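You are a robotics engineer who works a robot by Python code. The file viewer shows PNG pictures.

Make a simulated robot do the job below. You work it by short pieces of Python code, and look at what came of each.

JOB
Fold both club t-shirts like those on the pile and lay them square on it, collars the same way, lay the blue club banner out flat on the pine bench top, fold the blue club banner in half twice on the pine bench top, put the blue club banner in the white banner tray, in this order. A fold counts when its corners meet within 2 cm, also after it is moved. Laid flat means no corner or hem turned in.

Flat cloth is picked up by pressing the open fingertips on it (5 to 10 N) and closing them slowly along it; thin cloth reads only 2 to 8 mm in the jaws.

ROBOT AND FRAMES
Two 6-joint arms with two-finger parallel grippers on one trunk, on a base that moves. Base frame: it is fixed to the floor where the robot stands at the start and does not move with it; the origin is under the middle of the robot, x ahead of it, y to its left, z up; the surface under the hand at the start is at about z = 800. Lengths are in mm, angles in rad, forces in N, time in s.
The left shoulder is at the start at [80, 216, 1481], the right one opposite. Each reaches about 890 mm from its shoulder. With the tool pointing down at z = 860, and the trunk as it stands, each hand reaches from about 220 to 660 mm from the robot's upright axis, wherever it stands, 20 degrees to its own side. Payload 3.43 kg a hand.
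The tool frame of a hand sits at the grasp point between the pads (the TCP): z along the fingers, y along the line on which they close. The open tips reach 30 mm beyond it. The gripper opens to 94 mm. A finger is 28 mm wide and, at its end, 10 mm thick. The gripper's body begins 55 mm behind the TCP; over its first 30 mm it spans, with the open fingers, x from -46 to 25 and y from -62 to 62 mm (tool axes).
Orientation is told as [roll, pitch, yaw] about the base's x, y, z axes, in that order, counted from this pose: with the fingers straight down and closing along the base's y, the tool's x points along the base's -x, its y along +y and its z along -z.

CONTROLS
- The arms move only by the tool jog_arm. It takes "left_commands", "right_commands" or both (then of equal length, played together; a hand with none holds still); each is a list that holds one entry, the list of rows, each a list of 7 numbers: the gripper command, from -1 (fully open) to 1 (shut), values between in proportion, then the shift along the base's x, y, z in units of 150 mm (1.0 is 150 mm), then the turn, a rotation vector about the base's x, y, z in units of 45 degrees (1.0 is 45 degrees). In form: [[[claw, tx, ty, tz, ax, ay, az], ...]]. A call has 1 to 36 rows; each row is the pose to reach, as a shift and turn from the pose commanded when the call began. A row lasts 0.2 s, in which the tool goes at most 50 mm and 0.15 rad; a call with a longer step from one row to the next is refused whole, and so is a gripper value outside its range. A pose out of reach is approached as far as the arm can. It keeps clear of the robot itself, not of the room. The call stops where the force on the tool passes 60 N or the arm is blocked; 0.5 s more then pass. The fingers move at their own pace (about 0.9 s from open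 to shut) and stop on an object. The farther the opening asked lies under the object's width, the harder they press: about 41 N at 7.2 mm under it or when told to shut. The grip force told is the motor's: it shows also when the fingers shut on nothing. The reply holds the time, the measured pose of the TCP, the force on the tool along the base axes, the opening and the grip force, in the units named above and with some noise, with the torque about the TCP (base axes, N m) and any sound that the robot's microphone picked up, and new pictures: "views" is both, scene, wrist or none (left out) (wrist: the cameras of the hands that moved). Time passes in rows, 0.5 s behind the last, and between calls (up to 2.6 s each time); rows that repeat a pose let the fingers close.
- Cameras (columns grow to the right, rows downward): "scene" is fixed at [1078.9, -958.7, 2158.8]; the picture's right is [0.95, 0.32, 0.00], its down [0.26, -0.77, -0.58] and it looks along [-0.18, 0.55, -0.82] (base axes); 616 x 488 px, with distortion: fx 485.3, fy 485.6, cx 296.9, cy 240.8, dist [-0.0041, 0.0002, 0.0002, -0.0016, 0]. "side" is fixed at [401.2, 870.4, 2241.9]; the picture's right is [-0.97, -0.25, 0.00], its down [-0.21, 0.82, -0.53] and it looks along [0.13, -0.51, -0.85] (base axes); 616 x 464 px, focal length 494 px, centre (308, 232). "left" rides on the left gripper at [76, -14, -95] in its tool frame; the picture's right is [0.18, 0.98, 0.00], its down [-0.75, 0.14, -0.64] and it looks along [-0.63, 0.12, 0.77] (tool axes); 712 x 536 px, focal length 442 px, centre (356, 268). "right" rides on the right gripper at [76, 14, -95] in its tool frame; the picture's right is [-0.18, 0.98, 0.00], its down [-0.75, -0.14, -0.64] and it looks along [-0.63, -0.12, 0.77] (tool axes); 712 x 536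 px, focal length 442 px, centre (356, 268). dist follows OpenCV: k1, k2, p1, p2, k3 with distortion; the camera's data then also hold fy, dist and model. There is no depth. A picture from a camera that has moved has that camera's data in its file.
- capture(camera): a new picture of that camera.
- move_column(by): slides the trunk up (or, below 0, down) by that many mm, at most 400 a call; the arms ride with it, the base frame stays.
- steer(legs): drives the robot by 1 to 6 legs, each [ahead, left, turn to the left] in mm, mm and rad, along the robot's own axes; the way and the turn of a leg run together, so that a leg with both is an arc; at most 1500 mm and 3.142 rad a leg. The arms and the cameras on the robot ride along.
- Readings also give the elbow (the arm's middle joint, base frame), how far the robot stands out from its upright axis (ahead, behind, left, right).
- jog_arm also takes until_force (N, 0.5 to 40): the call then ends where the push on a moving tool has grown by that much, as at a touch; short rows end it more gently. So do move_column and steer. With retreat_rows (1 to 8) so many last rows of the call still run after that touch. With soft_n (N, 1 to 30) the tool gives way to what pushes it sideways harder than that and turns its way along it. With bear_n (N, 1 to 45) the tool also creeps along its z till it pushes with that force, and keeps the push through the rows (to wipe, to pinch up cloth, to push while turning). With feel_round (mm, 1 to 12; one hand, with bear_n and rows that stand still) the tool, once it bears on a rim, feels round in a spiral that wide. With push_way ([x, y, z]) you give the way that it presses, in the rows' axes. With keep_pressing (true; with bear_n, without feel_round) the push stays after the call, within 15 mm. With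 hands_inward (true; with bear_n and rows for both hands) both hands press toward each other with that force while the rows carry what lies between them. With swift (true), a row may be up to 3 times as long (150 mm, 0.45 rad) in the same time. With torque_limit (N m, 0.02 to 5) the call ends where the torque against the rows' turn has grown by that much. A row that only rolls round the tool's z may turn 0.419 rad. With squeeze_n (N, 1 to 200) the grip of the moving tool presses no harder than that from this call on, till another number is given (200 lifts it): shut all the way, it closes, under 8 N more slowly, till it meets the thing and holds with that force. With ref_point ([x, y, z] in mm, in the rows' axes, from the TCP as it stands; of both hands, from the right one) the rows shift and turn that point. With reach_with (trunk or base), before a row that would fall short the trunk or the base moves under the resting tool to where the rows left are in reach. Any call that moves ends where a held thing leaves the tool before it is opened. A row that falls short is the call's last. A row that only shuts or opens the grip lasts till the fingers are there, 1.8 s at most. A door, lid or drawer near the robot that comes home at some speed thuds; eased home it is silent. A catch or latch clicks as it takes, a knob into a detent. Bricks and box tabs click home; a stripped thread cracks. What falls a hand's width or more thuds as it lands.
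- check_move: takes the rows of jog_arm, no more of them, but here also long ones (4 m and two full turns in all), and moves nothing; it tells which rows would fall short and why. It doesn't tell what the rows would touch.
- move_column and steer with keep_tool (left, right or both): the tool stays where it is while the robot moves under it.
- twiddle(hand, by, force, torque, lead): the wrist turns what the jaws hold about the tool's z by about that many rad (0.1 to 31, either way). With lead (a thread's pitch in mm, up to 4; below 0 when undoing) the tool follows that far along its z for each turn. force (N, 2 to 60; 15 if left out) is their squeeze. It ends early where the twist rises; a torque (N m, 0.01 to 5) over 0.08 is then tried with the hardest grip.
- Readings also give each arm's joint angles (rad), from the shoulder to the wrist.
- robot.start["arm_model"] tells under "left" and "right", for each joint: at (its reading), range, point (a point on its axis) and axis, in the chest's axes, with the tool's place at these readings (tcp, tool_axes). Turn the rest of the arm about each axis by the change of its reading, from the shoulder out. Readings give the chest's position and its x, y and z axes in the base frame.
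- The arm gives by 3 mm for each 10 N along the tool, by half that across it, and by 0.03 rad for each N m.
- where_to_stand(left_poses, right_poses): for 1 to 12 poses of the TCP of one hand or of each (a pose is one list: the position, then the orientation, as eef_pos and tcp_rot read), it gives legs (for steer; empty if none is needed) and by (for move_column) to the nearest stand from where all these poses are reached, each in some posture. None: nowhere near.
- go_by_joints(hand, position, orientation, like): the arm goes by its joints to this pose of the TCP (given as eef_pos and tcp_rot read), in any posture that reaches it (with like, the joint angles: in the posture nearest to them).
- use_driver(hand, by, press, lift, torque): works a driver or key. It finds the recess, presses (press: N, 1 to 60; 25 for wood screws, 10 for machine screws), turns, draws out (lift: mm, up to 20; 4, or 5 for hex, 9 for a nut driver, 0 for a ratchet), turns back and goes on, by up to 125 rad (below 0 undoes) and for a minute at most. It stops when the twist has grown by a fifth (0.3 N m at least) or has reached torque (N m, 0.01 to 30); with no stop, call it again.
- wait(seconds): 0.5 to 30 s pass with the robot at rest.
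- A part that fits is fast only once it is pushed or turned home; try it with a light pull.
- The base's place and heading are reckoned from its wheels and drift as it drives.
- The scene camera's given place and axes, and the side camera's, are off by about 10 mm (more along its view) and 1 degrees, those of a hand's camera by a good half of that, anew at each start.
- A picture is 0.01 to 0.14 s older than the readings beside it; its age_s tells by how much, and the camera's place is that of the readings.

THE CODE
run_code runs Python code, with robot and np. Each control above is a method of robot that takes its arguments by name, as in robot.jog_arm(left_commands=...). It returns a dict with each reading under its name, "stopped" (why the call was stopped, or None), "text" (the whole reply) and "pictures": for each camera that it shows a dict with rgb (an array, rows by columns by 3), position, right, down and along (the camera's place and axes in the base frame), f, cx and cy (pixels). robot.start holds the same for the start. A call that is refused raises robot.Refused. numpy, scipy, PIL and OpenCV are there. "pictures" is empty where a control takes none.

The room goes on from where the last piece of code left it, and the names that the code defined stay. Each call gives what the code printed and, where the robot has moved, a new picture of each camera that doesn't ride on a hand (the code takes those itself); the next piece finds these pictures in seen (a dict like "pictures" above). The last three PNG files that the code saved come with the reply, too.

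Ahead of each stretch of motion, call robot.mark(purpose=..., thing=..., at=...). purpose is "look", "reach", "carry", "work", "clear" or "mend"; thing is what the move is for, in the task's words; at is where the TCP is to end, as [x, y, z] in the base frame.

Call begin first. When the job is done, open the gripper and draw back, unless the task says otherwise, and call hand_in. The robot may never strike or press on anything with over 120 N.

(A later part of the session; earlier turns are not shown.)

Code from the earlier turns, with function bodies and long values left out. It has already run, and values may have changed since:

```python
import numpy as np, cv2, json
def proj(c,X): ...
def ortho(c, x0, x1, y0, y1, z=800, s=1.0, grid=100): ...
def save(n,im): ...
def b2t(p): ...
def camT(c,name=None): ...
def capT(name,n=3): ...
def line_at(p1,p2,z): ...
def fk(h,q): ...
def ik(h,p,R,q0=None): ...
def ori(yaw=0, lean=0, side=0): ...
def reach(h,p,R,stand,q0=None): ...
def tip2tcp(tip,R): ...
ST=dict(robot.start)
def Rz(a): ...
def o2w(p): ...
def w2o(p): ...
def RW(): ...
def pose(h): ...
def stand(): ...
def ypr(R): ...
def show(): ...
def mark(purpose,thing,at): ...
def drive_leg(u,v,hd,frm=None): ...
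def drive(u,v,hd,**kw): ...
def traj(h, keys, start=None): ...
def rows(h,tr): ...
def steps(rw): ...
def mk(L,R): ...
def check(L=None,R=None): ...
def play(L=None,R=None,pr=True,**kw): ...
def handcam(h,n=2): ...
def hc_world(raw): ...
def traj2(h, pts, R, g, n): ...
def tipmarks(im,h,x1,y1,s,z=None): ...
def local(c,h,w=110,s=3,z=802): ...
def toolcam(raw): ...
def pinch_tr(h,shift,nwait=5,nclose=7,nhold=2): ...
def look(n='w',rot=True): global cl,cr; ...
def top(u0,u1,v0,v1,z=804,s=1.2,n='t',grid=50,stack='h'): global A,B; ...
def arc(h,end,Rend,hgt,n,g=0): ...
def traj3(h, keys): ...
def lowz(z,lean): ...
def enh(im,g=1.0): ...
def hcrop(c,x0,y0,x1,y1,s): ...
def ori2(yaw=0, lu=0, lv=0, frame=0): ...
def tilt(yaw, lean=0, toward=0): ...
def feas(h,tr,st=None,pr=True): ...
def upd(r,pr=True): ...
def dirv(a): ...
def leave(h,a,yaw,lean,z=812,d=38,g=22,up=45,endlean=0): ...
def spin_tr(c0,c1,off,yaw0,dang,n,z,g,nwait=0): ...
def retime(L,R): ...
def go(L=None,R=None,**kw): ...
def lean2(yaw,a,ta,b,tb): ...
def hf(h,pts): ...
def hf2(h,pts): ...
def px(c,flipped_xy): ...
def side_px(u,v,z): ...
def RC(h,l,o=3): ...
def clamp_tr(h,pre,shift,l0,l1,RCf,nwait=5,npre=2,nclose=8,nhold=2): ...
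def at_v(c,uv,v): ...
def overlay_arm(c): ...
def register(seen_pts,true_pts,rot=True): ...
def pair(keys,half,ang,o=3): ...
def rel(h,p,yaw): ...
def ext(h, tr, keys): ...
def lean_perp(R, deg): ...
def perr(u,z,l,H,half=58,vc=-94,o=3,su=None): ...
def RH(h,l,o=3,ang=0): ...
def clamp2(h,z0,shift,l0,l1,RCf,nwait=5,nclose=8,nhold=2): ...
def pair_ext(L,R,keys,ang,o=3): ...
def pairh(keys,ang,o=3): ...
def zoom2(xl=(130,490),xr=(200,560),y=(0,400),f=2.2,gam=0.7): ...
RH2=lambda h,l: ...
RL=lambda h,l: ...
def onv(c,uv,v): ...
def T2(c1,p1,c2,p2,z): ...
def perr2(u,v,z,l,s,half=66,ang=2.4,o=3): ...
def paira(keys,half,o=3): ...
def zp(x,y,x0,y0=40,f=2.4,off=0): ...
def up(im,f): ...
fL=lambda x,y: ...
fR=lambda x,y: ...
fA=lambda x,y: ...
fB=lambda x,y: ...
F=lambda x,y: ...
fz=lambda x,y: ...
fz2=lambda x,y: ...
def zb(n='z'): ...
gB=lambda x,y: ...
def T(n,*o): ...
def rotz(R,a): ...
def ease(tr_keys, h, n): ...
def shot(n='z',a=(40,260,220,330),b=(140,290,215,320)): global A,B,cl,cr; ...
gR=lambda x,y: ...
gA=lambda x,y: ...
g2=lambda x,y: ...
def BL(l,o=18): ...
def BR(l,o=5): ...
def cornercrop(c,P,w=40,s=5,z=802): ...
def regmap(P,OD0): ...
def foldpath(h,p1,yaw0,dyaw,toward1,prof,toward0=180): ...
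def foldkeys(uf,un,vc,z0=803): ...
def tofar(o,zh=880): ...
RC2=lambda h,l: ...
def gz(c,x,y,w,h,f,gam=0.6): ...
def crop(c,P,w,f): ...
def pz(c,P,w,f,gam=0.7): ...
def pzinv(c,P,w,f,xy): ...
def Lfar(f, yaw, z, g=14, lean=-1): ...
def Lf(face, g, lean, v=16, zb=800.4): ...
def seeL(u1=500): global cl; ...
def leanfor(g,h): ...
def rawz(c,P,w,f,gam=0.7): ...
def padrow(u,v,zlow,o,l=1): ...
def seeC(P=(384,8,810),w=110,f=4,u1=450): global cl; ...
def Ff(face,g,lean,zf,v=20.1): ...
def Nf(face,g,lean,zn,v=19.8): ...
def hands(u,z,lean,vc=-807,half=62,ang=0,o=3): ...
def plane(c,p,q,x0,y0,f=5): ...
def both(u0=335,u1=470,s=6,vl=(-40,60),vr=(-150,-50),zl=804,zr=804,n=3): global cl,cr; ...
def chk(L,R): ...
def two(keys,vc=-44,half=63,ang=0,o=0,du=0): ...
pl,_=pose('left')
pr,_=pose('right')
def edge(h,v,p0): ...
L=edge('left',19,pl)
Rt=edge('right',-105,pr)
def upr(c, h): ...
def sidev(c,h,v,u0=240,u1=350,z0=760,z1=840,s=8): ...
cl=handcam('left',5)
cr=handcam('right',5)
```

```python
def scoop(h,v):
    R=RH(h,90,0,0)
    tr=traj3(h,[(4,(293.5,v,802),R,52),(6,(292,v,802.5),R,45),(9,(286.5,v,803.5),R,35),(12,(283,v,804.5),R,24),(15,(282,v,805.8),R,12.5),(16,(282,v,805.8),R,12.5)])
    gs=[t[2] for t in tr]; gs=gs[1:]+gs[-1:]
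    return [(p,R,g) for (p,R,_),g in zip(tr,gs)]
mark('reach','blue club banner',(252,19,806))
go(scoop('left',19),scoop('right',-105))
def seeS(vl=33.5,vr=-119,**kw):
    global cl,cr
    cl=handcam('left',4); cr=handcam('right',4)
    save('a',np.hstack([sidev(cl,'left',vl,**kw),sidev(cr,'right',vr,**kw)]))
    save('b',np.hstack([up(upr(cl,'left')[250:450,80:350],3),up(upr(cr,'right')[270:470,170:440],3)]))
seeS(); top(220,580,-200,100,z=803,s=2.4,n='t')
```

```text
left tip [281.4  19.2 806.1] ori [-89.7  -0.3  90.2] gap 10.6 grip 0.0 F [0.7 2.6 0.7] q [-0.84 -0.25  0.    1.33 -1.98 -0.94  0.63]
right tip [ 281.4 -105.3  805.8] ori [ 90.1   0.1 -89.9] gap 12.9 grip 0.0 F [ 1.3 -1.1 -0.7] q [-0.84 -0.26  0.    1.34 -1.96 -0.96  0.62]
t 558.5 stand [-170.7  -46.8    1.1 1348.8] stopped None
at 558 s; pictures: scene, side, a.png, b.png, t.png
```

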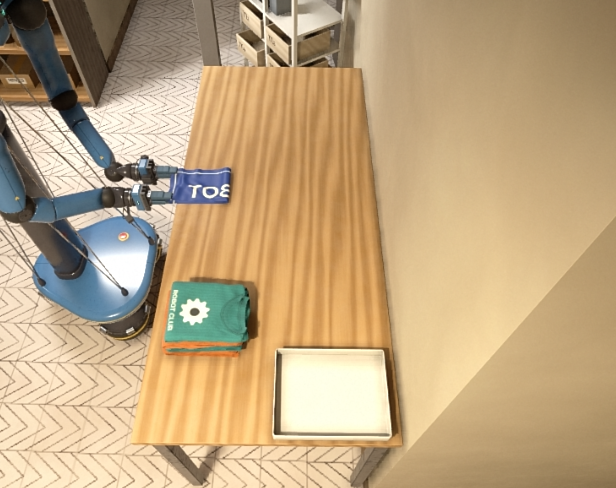

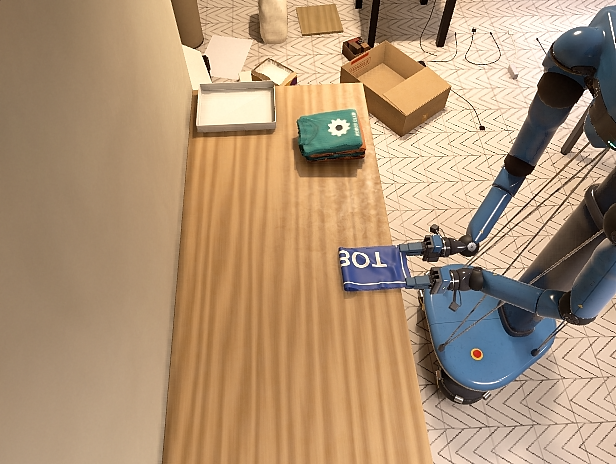

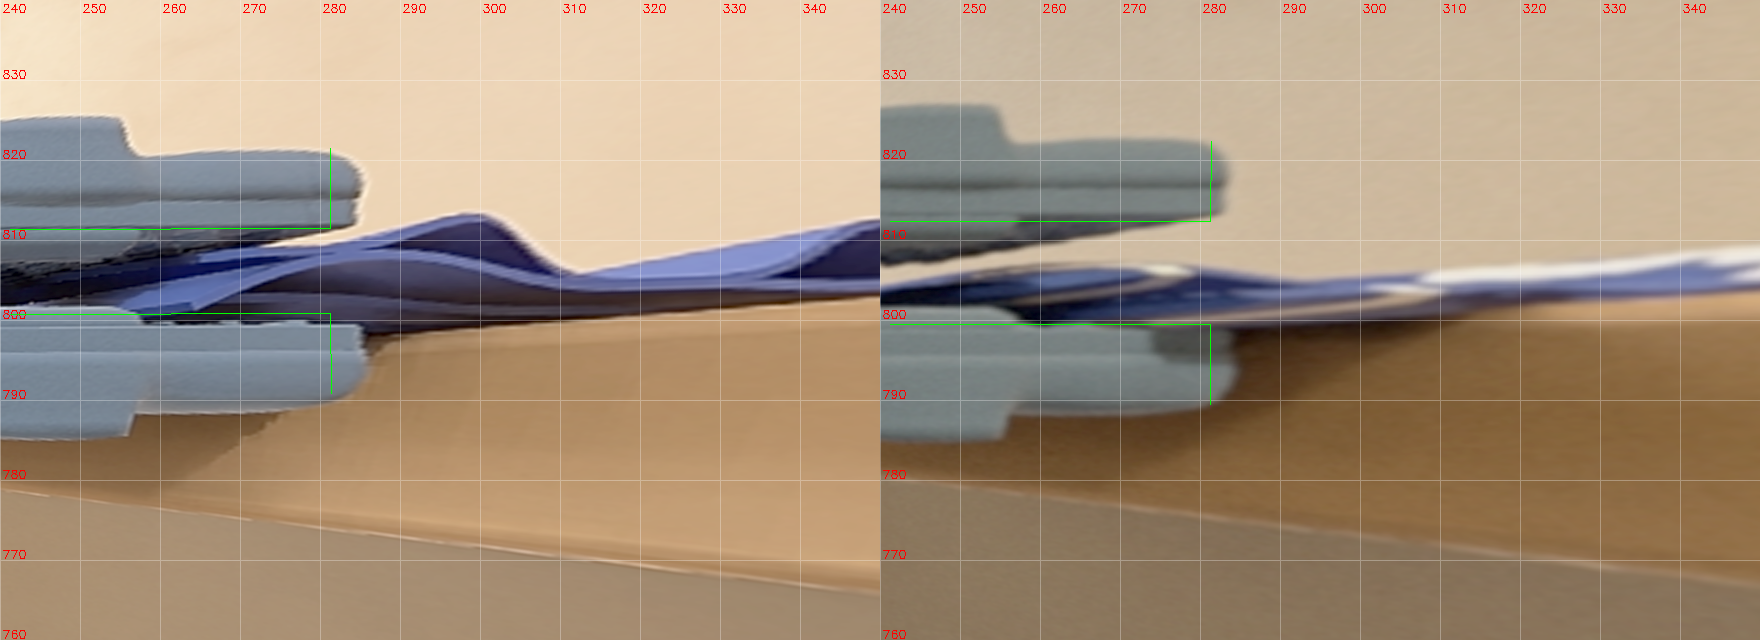

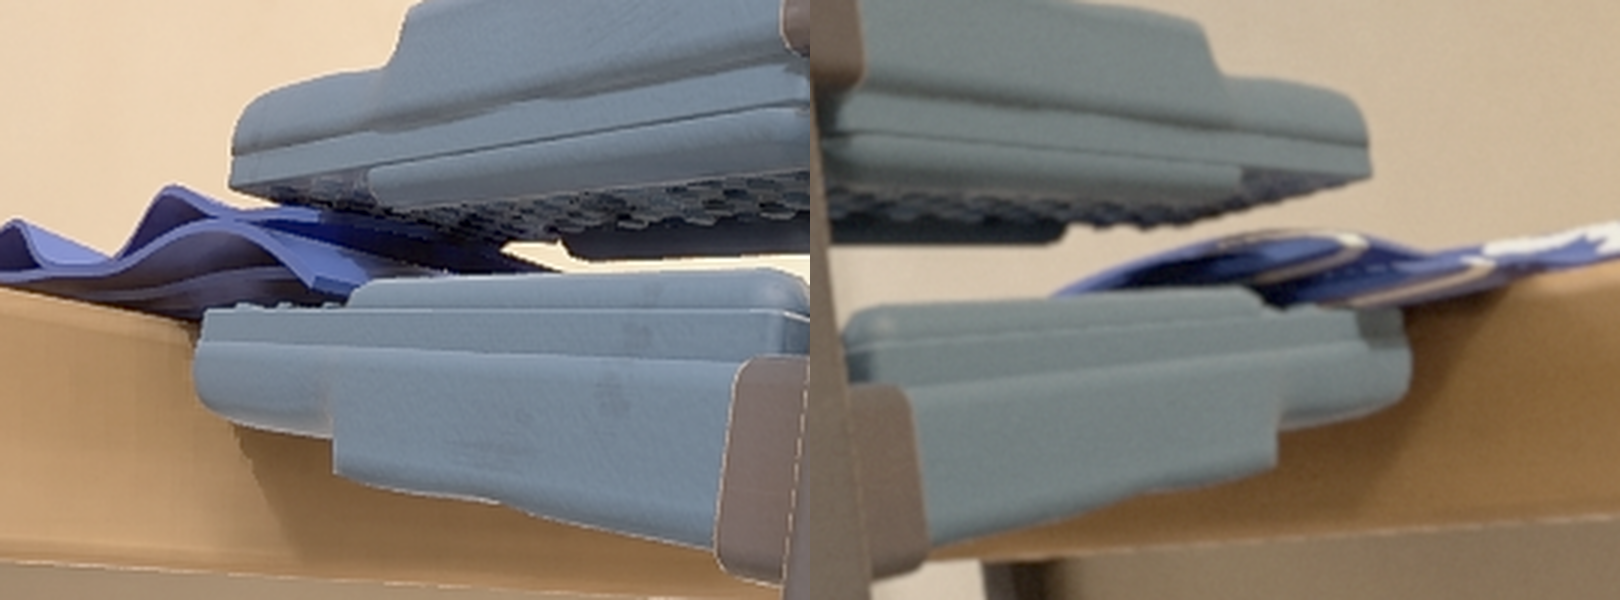

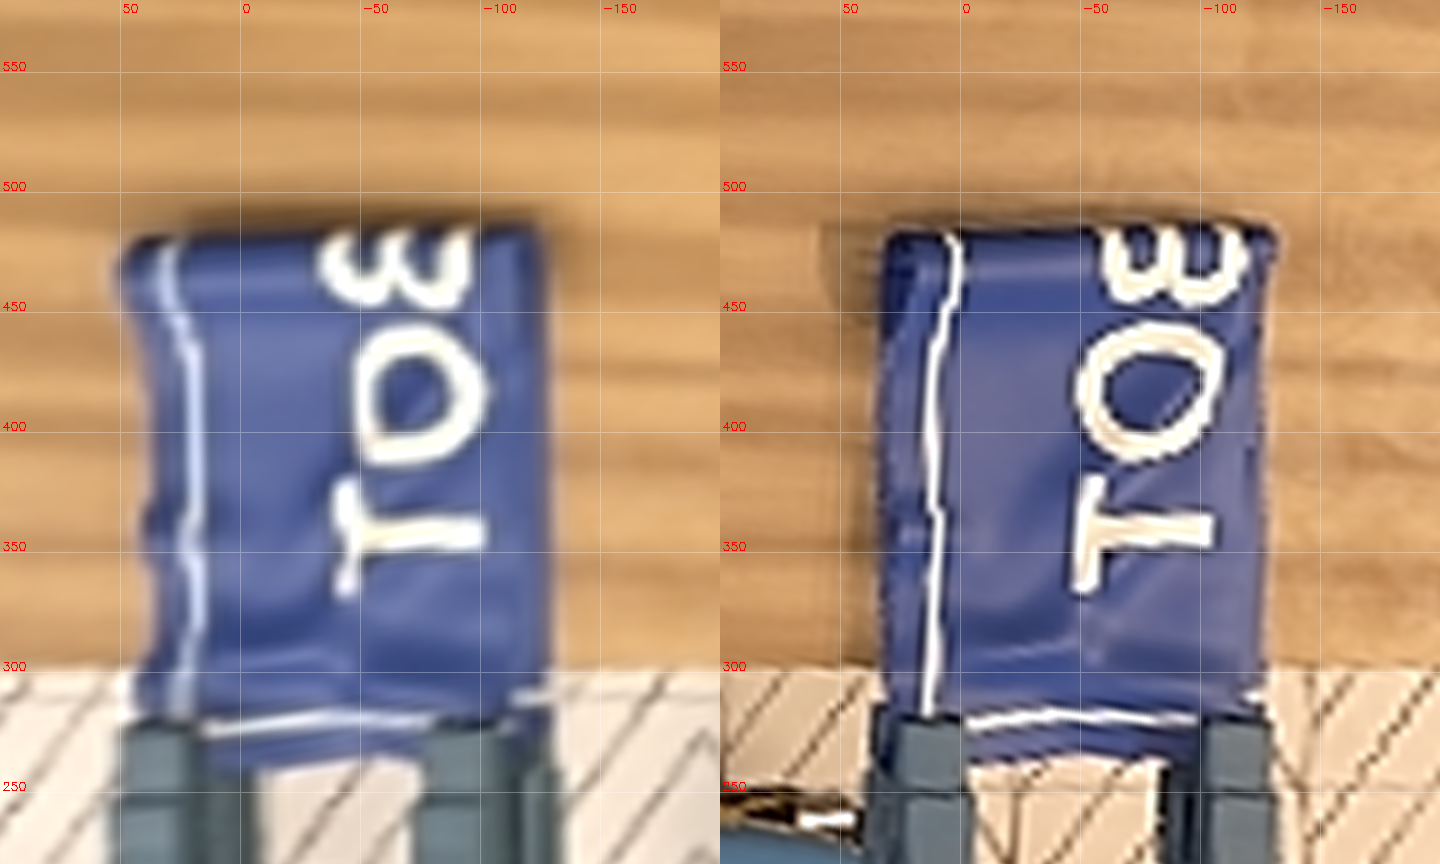

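```python
def shut(h,v):
    R=RH(h,90,0,0); tr=traj3(h,[(4,(291,v,805.3),R,12.5),(7,(291,v,803.3),R,12.5),(9,(291,v,803.3),R,12.5)])
    return [(p,R,12.5 if i<4 else 0) for i,(p,R,g) in enumerate(tr)]
mark('reach','blue club banner',(261,19,803))
go(shut('left',19),shut('right',-105))
seeS(); top(220,580,-200,100,z=803,s=2.4,n='t')
```

```text
| left_mean force: [1.61, 1.52, 1.46] | right_mean force: [0.83, -2.13, 0.95]
left tip [291.2  18.7 802.9] ori [-90.    0.2  90.2] gap 5.0 grip 41.3 F [1.9 1.  1.4] q [-0.8  -0.23  0.    1.3  -2.02 -0.9   0.66]
right tip [ 291.5 -105.   803.2] ori [ 90.1   0.1 -89.9] gap 5.6 grip 41.3 F [ 0.3 -2.2  1.1] q [-0.8  -0.24  0.    1.31 -1.99 -0.93  0.64]
t 561.8 stand [-170.7  -46.8    1.1 1348.8] stopped None
at 562 s; pictures: scene, side, a.png, b.png, t.png
```

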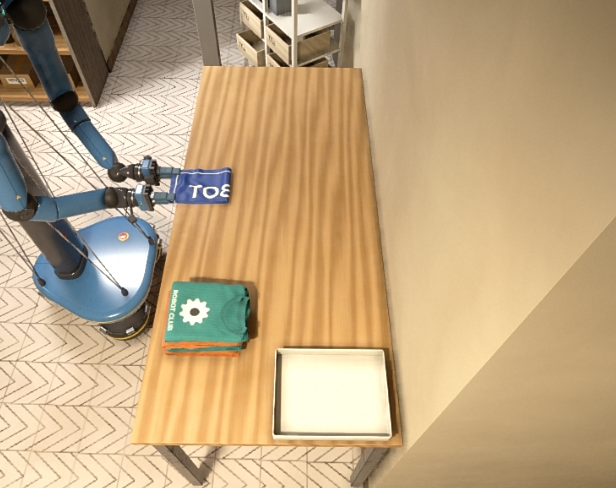

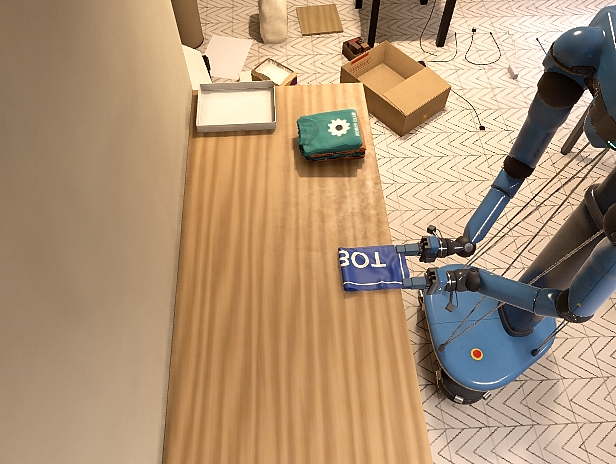

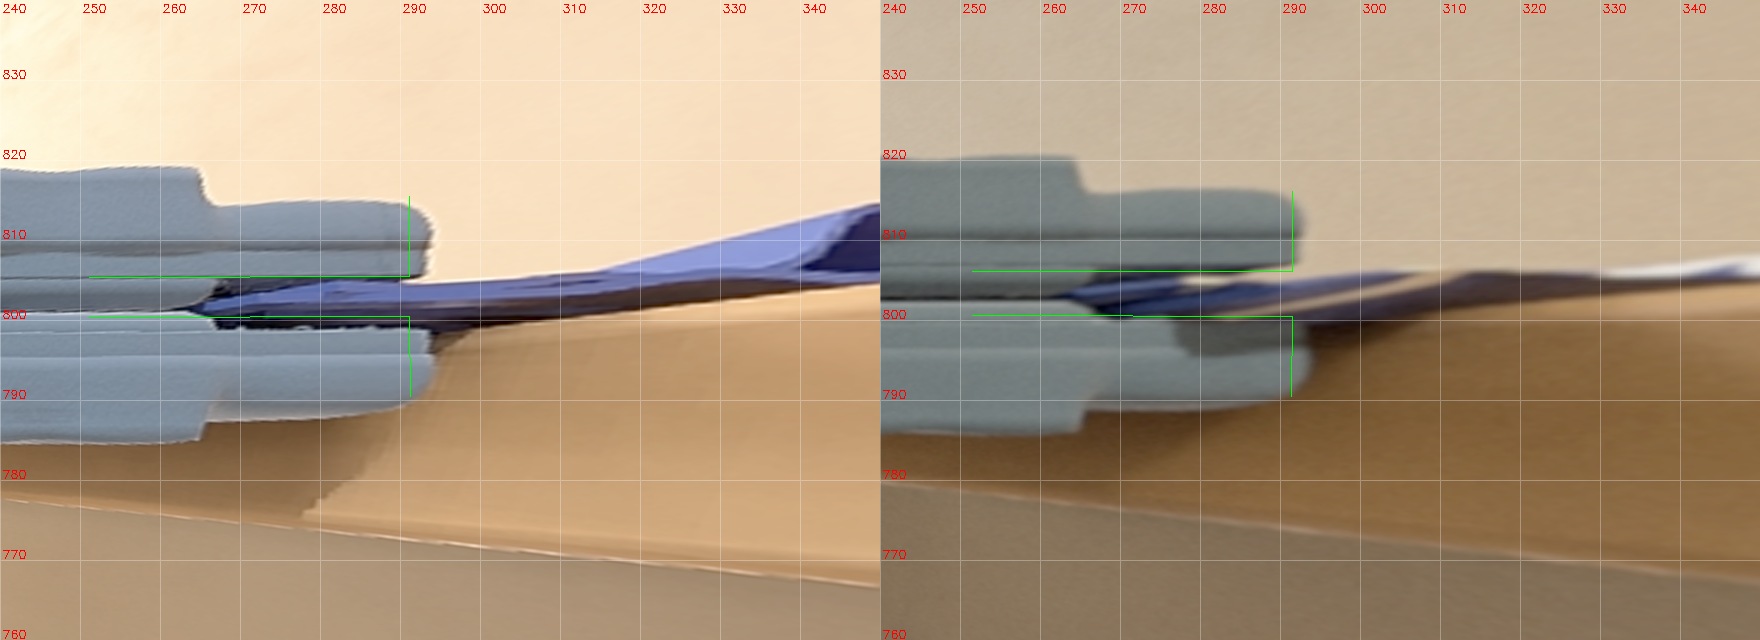

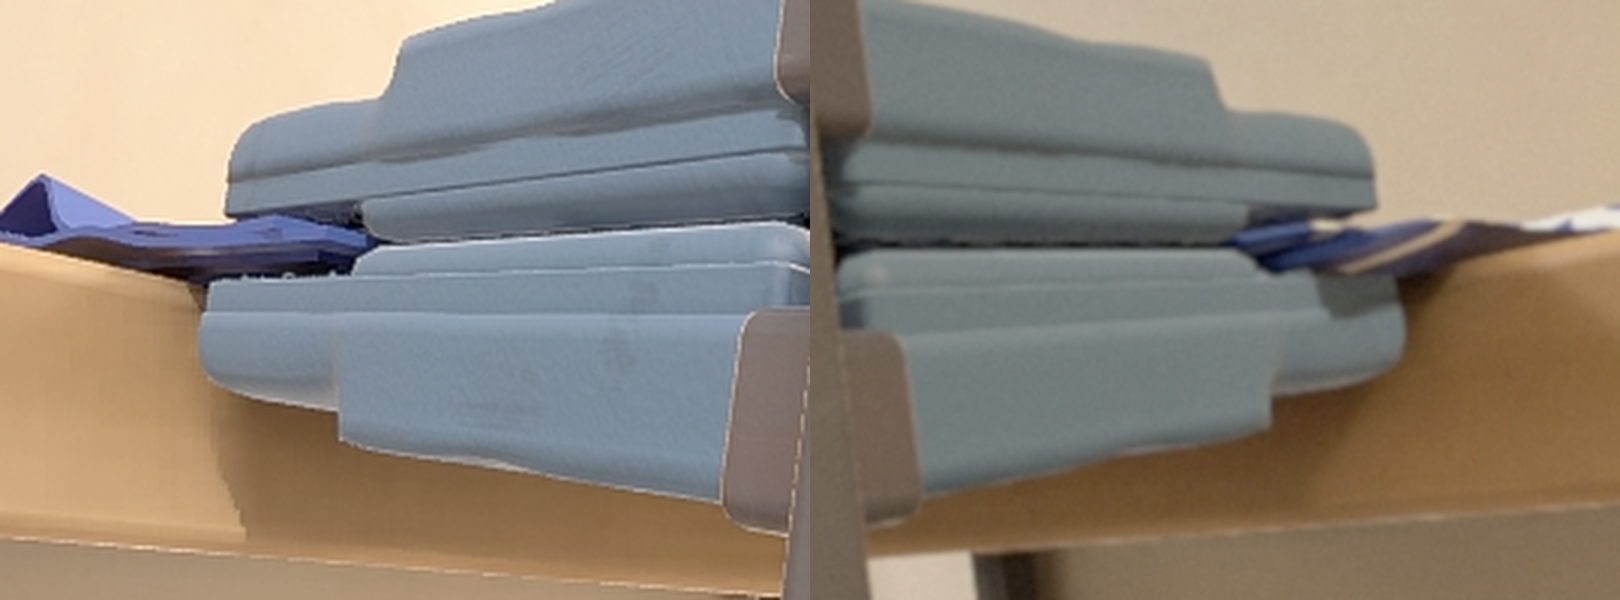

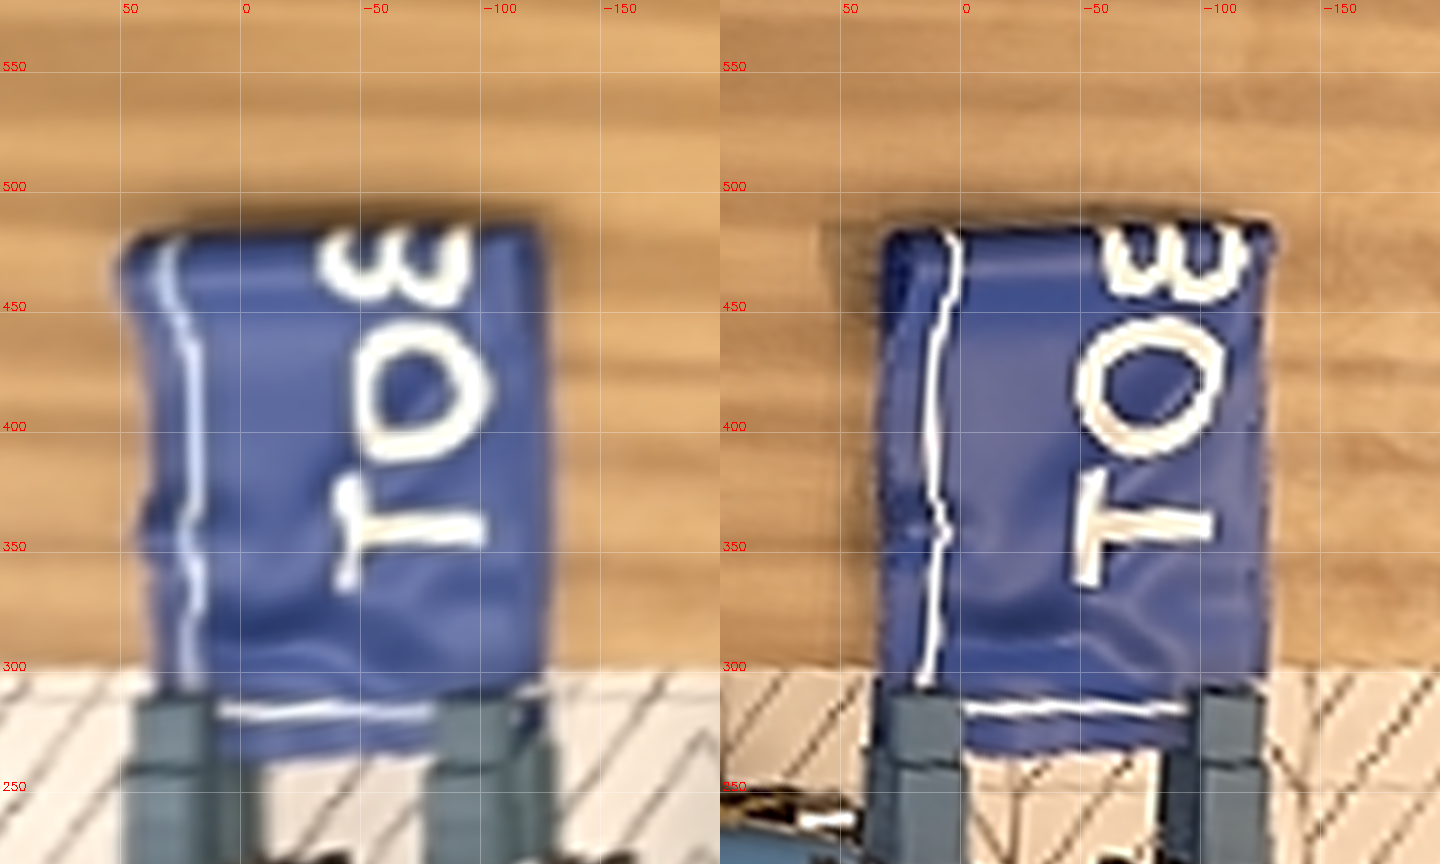

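```python
HALF=61.8
def hs(u,z,lean,vc=-804,ang=0,o=0): return [(np.array([u,vc,z])+sg*HALF*dirv(90+ang),RH(h,lean,o,ang),0) for h,sg in(('left',1),('right',-1))]
lay=[(935,1040,38),(935,1005,35),(880,945,33),(820,880,33),(775,835,33),(752,813,33),(735,850,25),(735,806,0)]
for st in [(120,-520,-15),(120,-540,-15),(120,-540,-12),(120,-550,-13),(125,-550,-14)]:
  for H in (1290,1349):
    print(st,H,[[round(feas(h,[hs(*k)[i]],st+(H,),pr=False)) for i,h in enumerate(('left','right'))] for k in lay])
keys=[(3,(293,-43,815),84,0,HALF),(7,(318,-45,880),62,0,HALF),(11,(385,-55,965),44,0,HALF),(15,(470,-72,1050),40,0,HALF),(19,(530,-88,1110),44,0,HALF)]
L,Rt=pairh(keys,0,o=0); print(chk(*retime(L,Rt))[:500])
# base outline
A=capT('scene',2);B=capT('side',2)
save('t',np.hstack([ortho(A,-550,300,-500,400,z=60,s=0.9,grid=100),ortho(B,-550,300,-500,400,z=60,s=0.9,grid=100)]))
```

```text
(120, -520, -15) 1290 [[0, 0], [5, 0], [0, 28], [0, 26], [0, 23], [0, 22], [0, 31], [0, 0]]
(120, -520, -15) 1349 [[3, 0], [13, 16], [0, 24], [0, 23], [0, 20], [0, 18], [0, 30], [15, 0]]
(120, -540, -15) 1290 [[0, 0], [0, 23], [0, 31], [0, 29], [0, 27], [0, 25], [0, 34], [0, 0]]
(120, -540, -15) 1349 [[0, 25], [4, 18], [0, 28], [0, 26], [0, 23], [0, 22], [0, 32], [6, 0]]
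(120, -540, -12) 1290 [[0, 0], [5, 0], [0, 0], [0, 0], [0, 26], [0, 25], [0, 33], [0, 0]]
(120, -540, -12) 1349 [[3, 0], [92, 0], [0, 28], [0, 26], [0, 23], [0, 22], [0, 0], [14, 0]]
(120, -550, -13) 1290 [[0, 0], [0, 0], [0, 0], [0, 30], [0, 28], [0, 27], [0, 35], [0, 0]]
(120, -550, -13) 1349 [[0, 0], [6, 20], [0, 29], [0, 27], [0, 25], [0, 0], [0, 0], [8, 0]]
(125, -550, -14) 1290 [[0, 0], [0, 0], [0, 32], [0, 30], [0, 28], [0, 27], [0, 35], [0, 0]]
(125, -550, -14) 1349 [[0, 28], [0, 21], [0, 30], [0, 27], [0, 25], [0, 23], [0, 0], [2, 0]]
every row is in reach
at 562 s; pictures: scene, side, t.png
```

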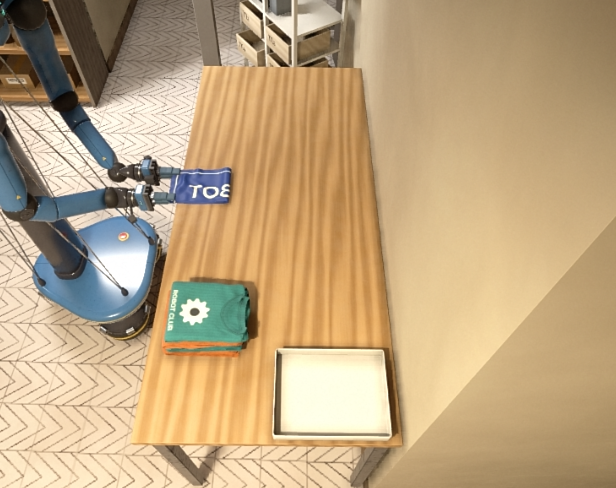

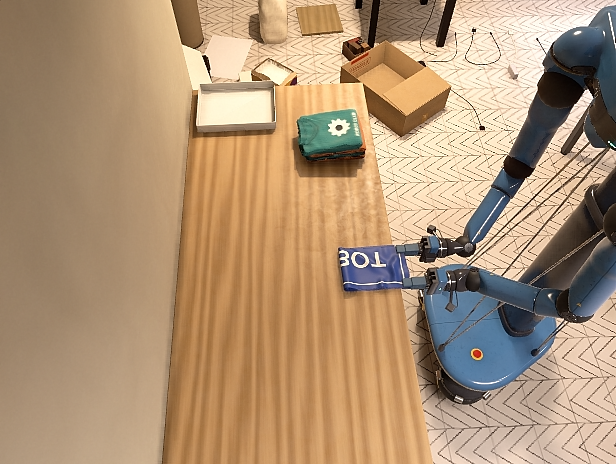

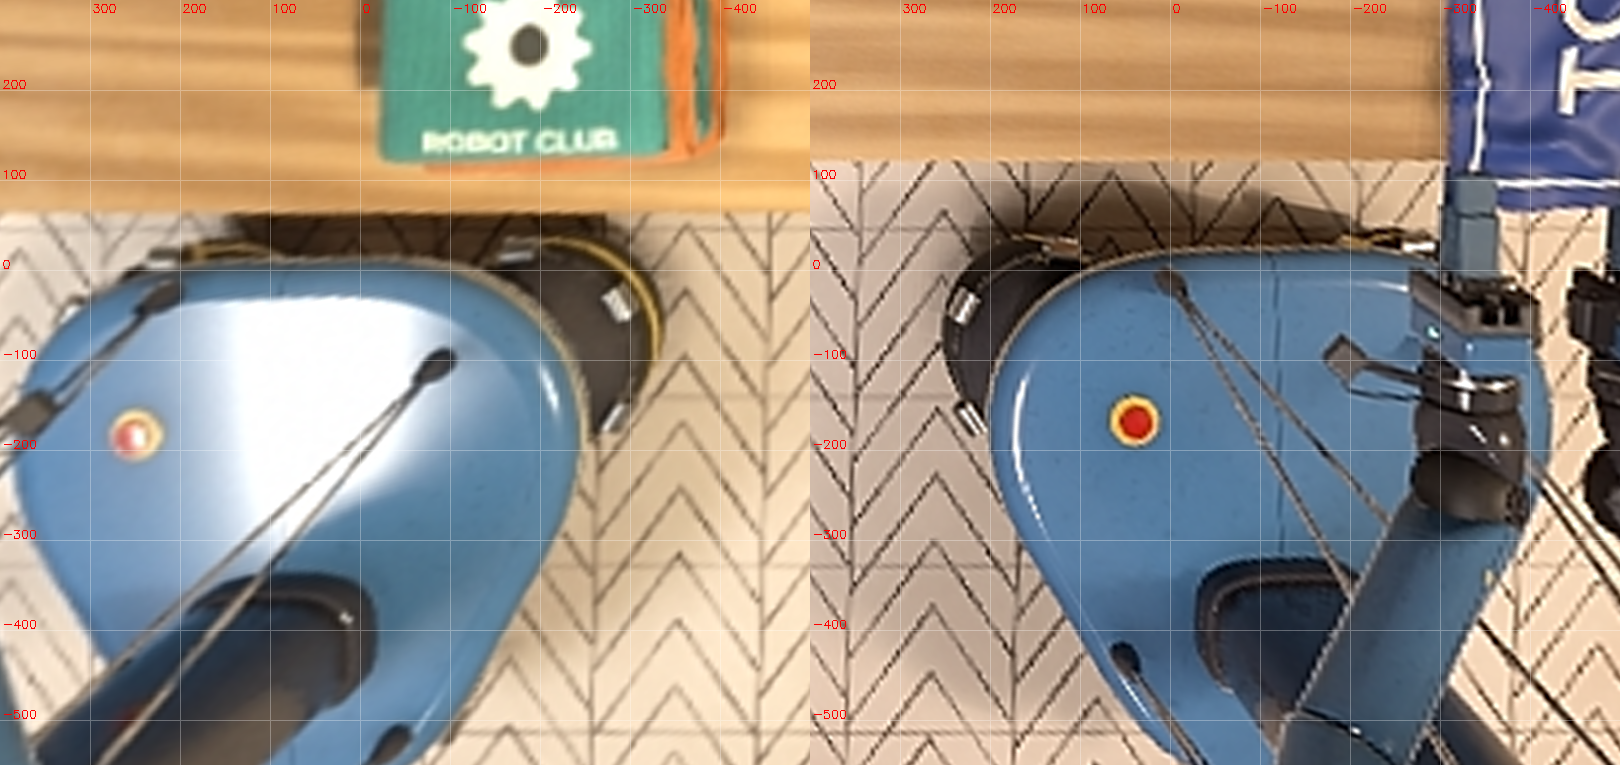

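```python
def fz(st,poses):
    out=[]
    for i,h in enumerate(('left','right')):
        q=np.array([-0.3,0.9,0,0.6,0,-1.2,-1.3]); o=[]
        for k in poses:
            p,R,g=hs(*k)[i]; q,e=reach(h,tip2tcp(p,R),R,st,q); o.append((round(e),round(q[3],2)))
        out.append(o)
    return out
for st in [(120,-550,-14),(120,-570,-12),(120,-570,-14),(125,-575,-13)]:
  for H in (1290,1349):
    o=fz(st+(H,),lay); print(st,H,'\n  L',o[0],'\n  R',o[1])
```

```text
(120, -550, -14) 1290 
  L [(0, np.float64(0.68)), (0, np.float64(0.51)), (0, np.float64(0.87)), (0, np.float64(1.07)), (0, np.float64(1.17)), (0, np.float64(1.2)), (0, np.float64(1.29)), (0, np.float64(0.67))] 
  R [(0, np.float64(0.81)), (0, np.float64(0.66)), (0, np.float64(1.01)), (0, np.float64(1.26)), (0, np.float64(1.39)), (0, np.float64(1.44)), (0, np.float64(1.51)), (0, np.float64(0.89))]
(120, -550, -14) 1349 
  L [(0, np.float64(0.56)), (3, np.float64(0.22)), (13, np.float64(0.03)), (29, np.float64(0.03)), (37, np.float64(0.03)), (39, np.float64(0.03)), (52, np.float64(0.03)), (5, np.float64(0.22))] 
  R [(0, np.float64(0.72)), (0, np.float64(0.48)), (0, np.float64(0.88)), (0, np.float64(1.11)), (0, np.float64(1.22)), (0, np.float64(1.26)), (0, np.float64(1.37)), (0, np.float64(0.61))]
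(120, -570, -12) 1290 
  L [(0, np.float64(0.72)), (0, np.float64(0.57)), (0, np.float64(0.9)), (0, np.float64(1.11)), (0, np.float64(1.2)), (0, np.float64(1.23)), (0, np.float64(1.32)), (0, np.float64(0.72))] 
  R [(0, np.float64(0.9)), (0, np.float64(0.78)), (0, np.float64(1.09)), (0, np.float64(1.32)), (0, np.float64(1.44)), (0, np.float64(1.48)), (0, np.float64(1.55)), (0, np.float64(0.97))]
(120, -570, -12) 1349 
  L [(0, np.float64(0.62)), (0, np.float64(0.22)), (16, np.float64(0.03)), (33, np.float64(0.03)), (41, np.float64(0.03)), (43, np.float64(0.03)), (56, np.float64(0.03)), (2, np.float64(0.22))] 
  R [(0, np.float64(0.83)), (0, np.float64(0.65)), (0, np.float64(0.96)), (0, np.float64(1.17)), (0, np.float64(1.28)), (0, np.float64(1.31)), (0, np.float64(1.42)), (0, np.float64(0.73))]
(120, -570, -14) 1290 
  L [(0, np.float64(0.81)), (0, np.float64(0.68)), (0, np.float64(0.97)), (0, np.float64(1.16)), (0, np.float64(1.24)), (0, np.float64(1.27)), (0, np.float64(1.36)), (0, np.float64(0.8))] 
  R [(0, np.float64(0.83)), (0, np.float64(0.69)), (0, np.float64(1.03)), (0, np.float64(1.28)), (0, np.float64(1.4)), (0, np.float64(1.45)), (0, np.float64(1.52)), (0, np.float64(0.91))]
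(120, -570, -14) 1349 
  L [(0, np.float64(0.72)), (0, np.float64(0.52)), (0, np.float64(0.82)), (0, np.float64(0.99)), (0, np.float64(1.06)), (0, np.float64(1.08)), (0, np.float64(1.21)), (0, np.float64(0.44))] 
  R [(0, np.float64(0.74)), (0, np.float64(0.53)), (0, np.float64(0.9)), (0, np.float64(1.13)), (0, np.float64(1.24)), (0, np.float64(1.28)), (0, np.float64(1.38)), (0, np.float64(0.64))]
(125, -575, -13) 1290 
  L [(0, np.float64(0.84)), (0, np.float64(0.72)), (0, np.float64(0.99)), (0, np.float64(1.18)), (0, np.float64(1.26)), (0, np.float64(1.29)), (0, np.float64(1.37)), (0, np.float64(0.83))] 
  R [(0, np.float64(0.92)), (0, np.float64(0.8)), (0, np.float64(1.1)), (0, np.float64(1.33)), (0, np.float64(1.44)), (0, np.float64(1.49)), (0, np.float64(1.56)), (0, np.float64(0.98))]
(125, -575, -13) 1349 
  L [(0, np.float64(0.75)), (0, np.float64(0.57)), (0, np.float64(0.85)), (0, np.float64(1.02)), (0, np.float64(1.08)), (0, np.float64(1.1)), (0, np.float64(1.23)), (0, np.float64(0.5))] 
  R [(0, np.float64(0.84)), (0, np.float64(0.67)), (0, np.float64(0.97)), (0, np.float64(1.18)), (0, np.float64(1.28)), (0, np.float64(1.32)), (0, np.float64(1.42)), (0, np.float64(0.74))]
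at 562 s; pictures: none, as the robot has not moved
```

```python
HALF=61.85
keys=[(3,(292.5,-43.2,816),84,0,HALF),(7,(318,-45,880),62,0,HALF),(11,(388,-54,962),44,0,HALF),(15,(470,-70,1040),40,0,HALF),(20,(528,-88,1108),43,0,HALF),(21,(530,-88,1110),43,0,HALF)]
L,Rt=pairh(keys,0,o=0)
mark('carry','blue club banner',(510,-26,1132))
go(L,Rt)
cl=handcam('left',2); cr=handcam('right',2)
save('w',np.hstack([upr(cl,'left'),upr(cr,'right')]))
A=capT('scene',2);B=capT('side',2)
save('c',np.hstack([rawz(A,(540,-88,1010),70,5),rawz(B,(540,-88,1010),70,5)]))
```

```text
left tip [ 530.1  -26.2 1110.1] ori [-90.2  -0.   42.8] gap 4.6 grip 40.8 F [ 1.5  0.6 -0.3] q [-0.42  0.67  0.    1.68 -0.26 -1.64 -1.29]
right tip [ 529.9 -149.4 1110.4] ori [ 89.9  -0.4 -43. ] gap 5.3 grip 40.9 F [ 0.6  0.6 -1.1] q [-0.22  0.59  0.    1.83 -0.17 -1.68 -1.42]
t 566.6 stand [-170.7  -46.8    1.1 1348.8] stopped None
at 567 s; pictures: scene, side, w.png, c.png
```

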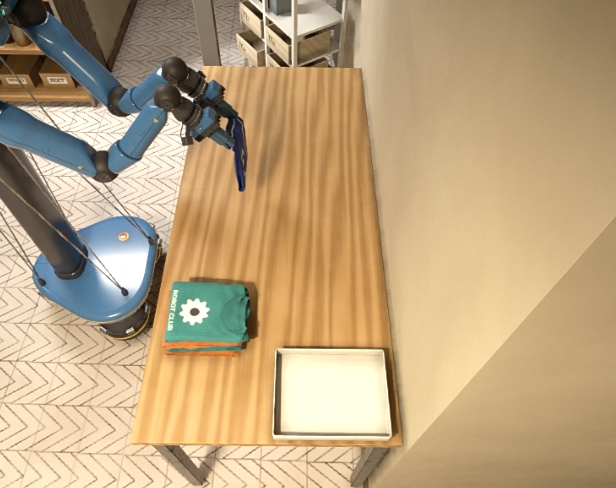

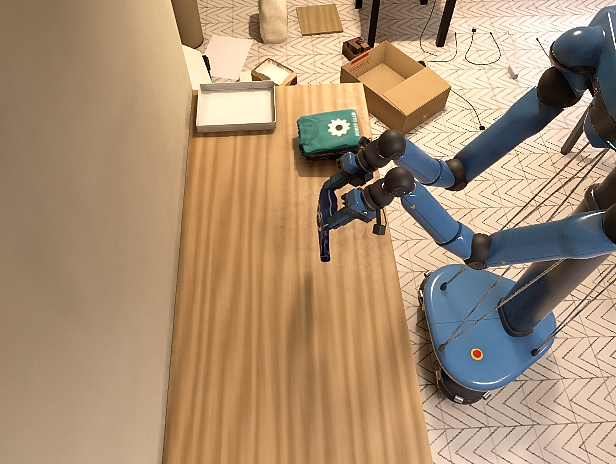

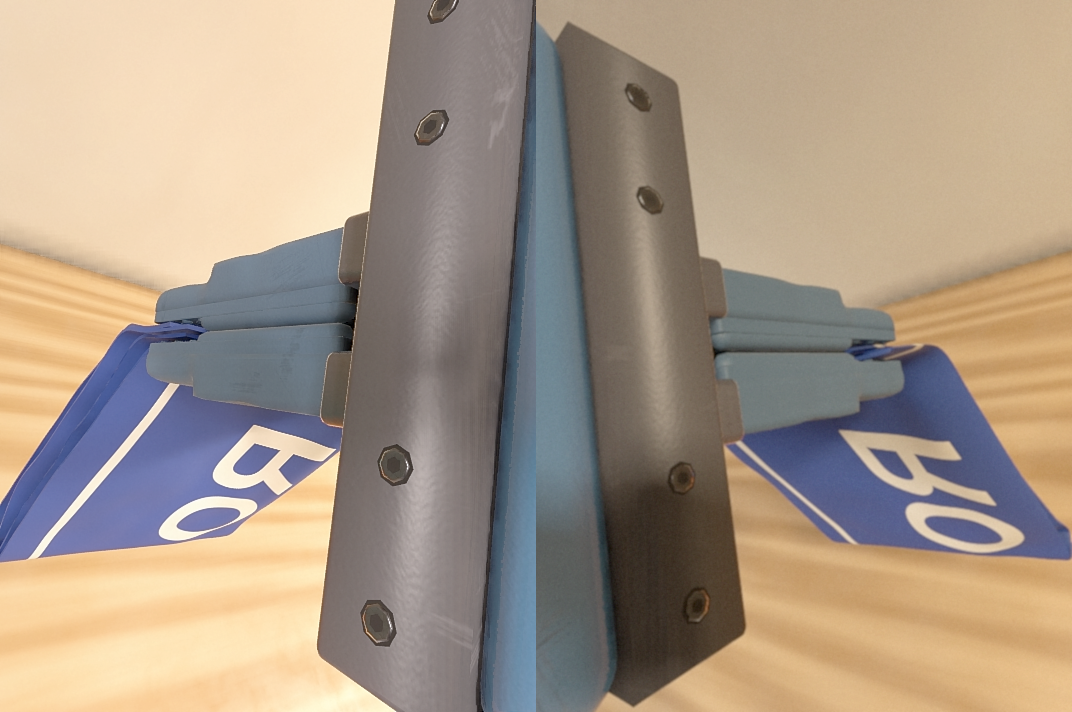

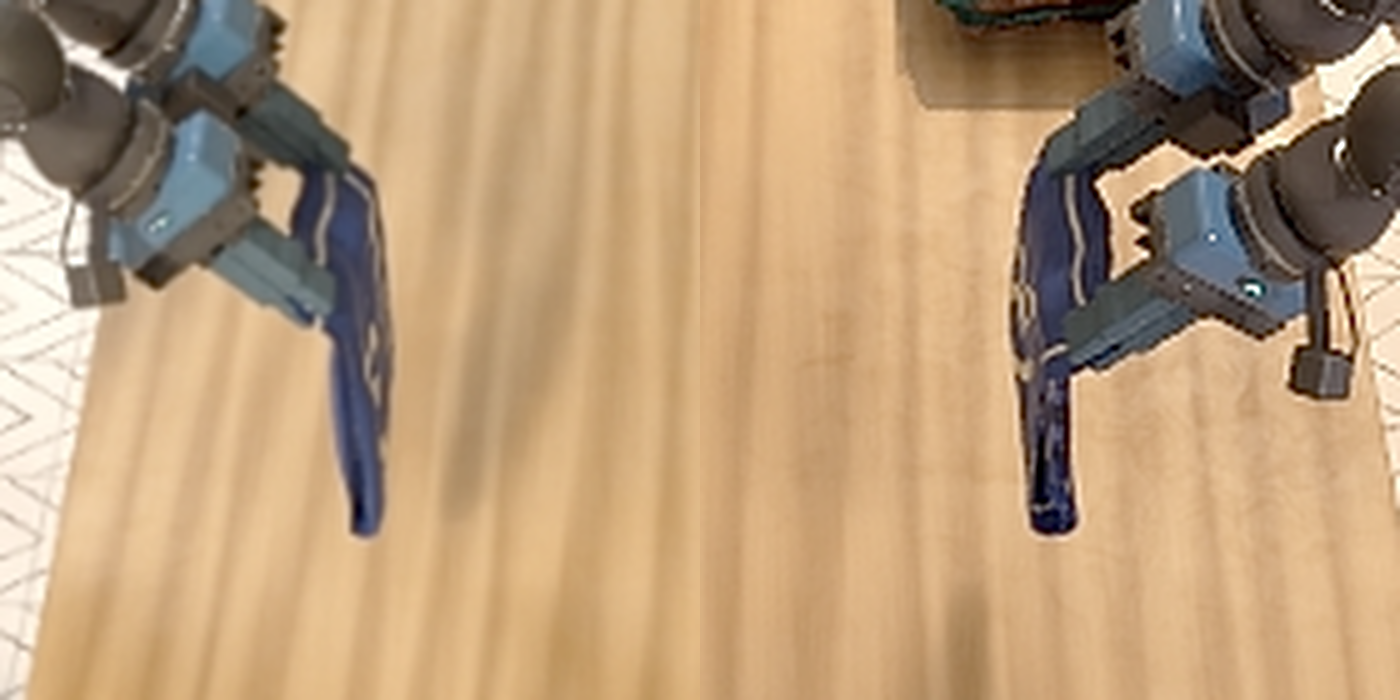

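```python
mark('carry','blue club banner',(780,-735,1132))
r=drive(120,-572,-14); show(); print(r['stopped'])
cl=handcam('left',2); cr=handcam('right',2)
save('w',np.hstack([upr(cl,'left'),upr(cr,'right')]))
save('o',np.hstack([ortho(cl,620,1040,-980,-630,z=839,s=2,grid=50),ortho(cr,620,1040,-980,-630,z=839,s=2,grid=50)]))
top(620,1040,-980,-630,z=839,s=2,n='t')
```

```text
left tip [ 802.6 -749.9 1110.4] ori [-106.1    0.1   42.8] gap 4.3 grip 40.9 F [2.3 2.1 2.7] q [-0.42  0.66  0.    1.68 -0.26 -1.64 -1.29]
right tip [ 768.3 -868.1 1110.4] ori [ 73.9  -0.4 -43. ] gap 5.0 grip 41.1 F [ 0.4  0.8 -2.6] q [-0.22  0.59  0.    1.83 -0.17 -1.68 -1.42]
t 571.4 stand [ 123.  -574.5  -14.9 1348.8] stopped None
None
at 572 s; pictures: scene, side, w.png, o.png, t.png
```

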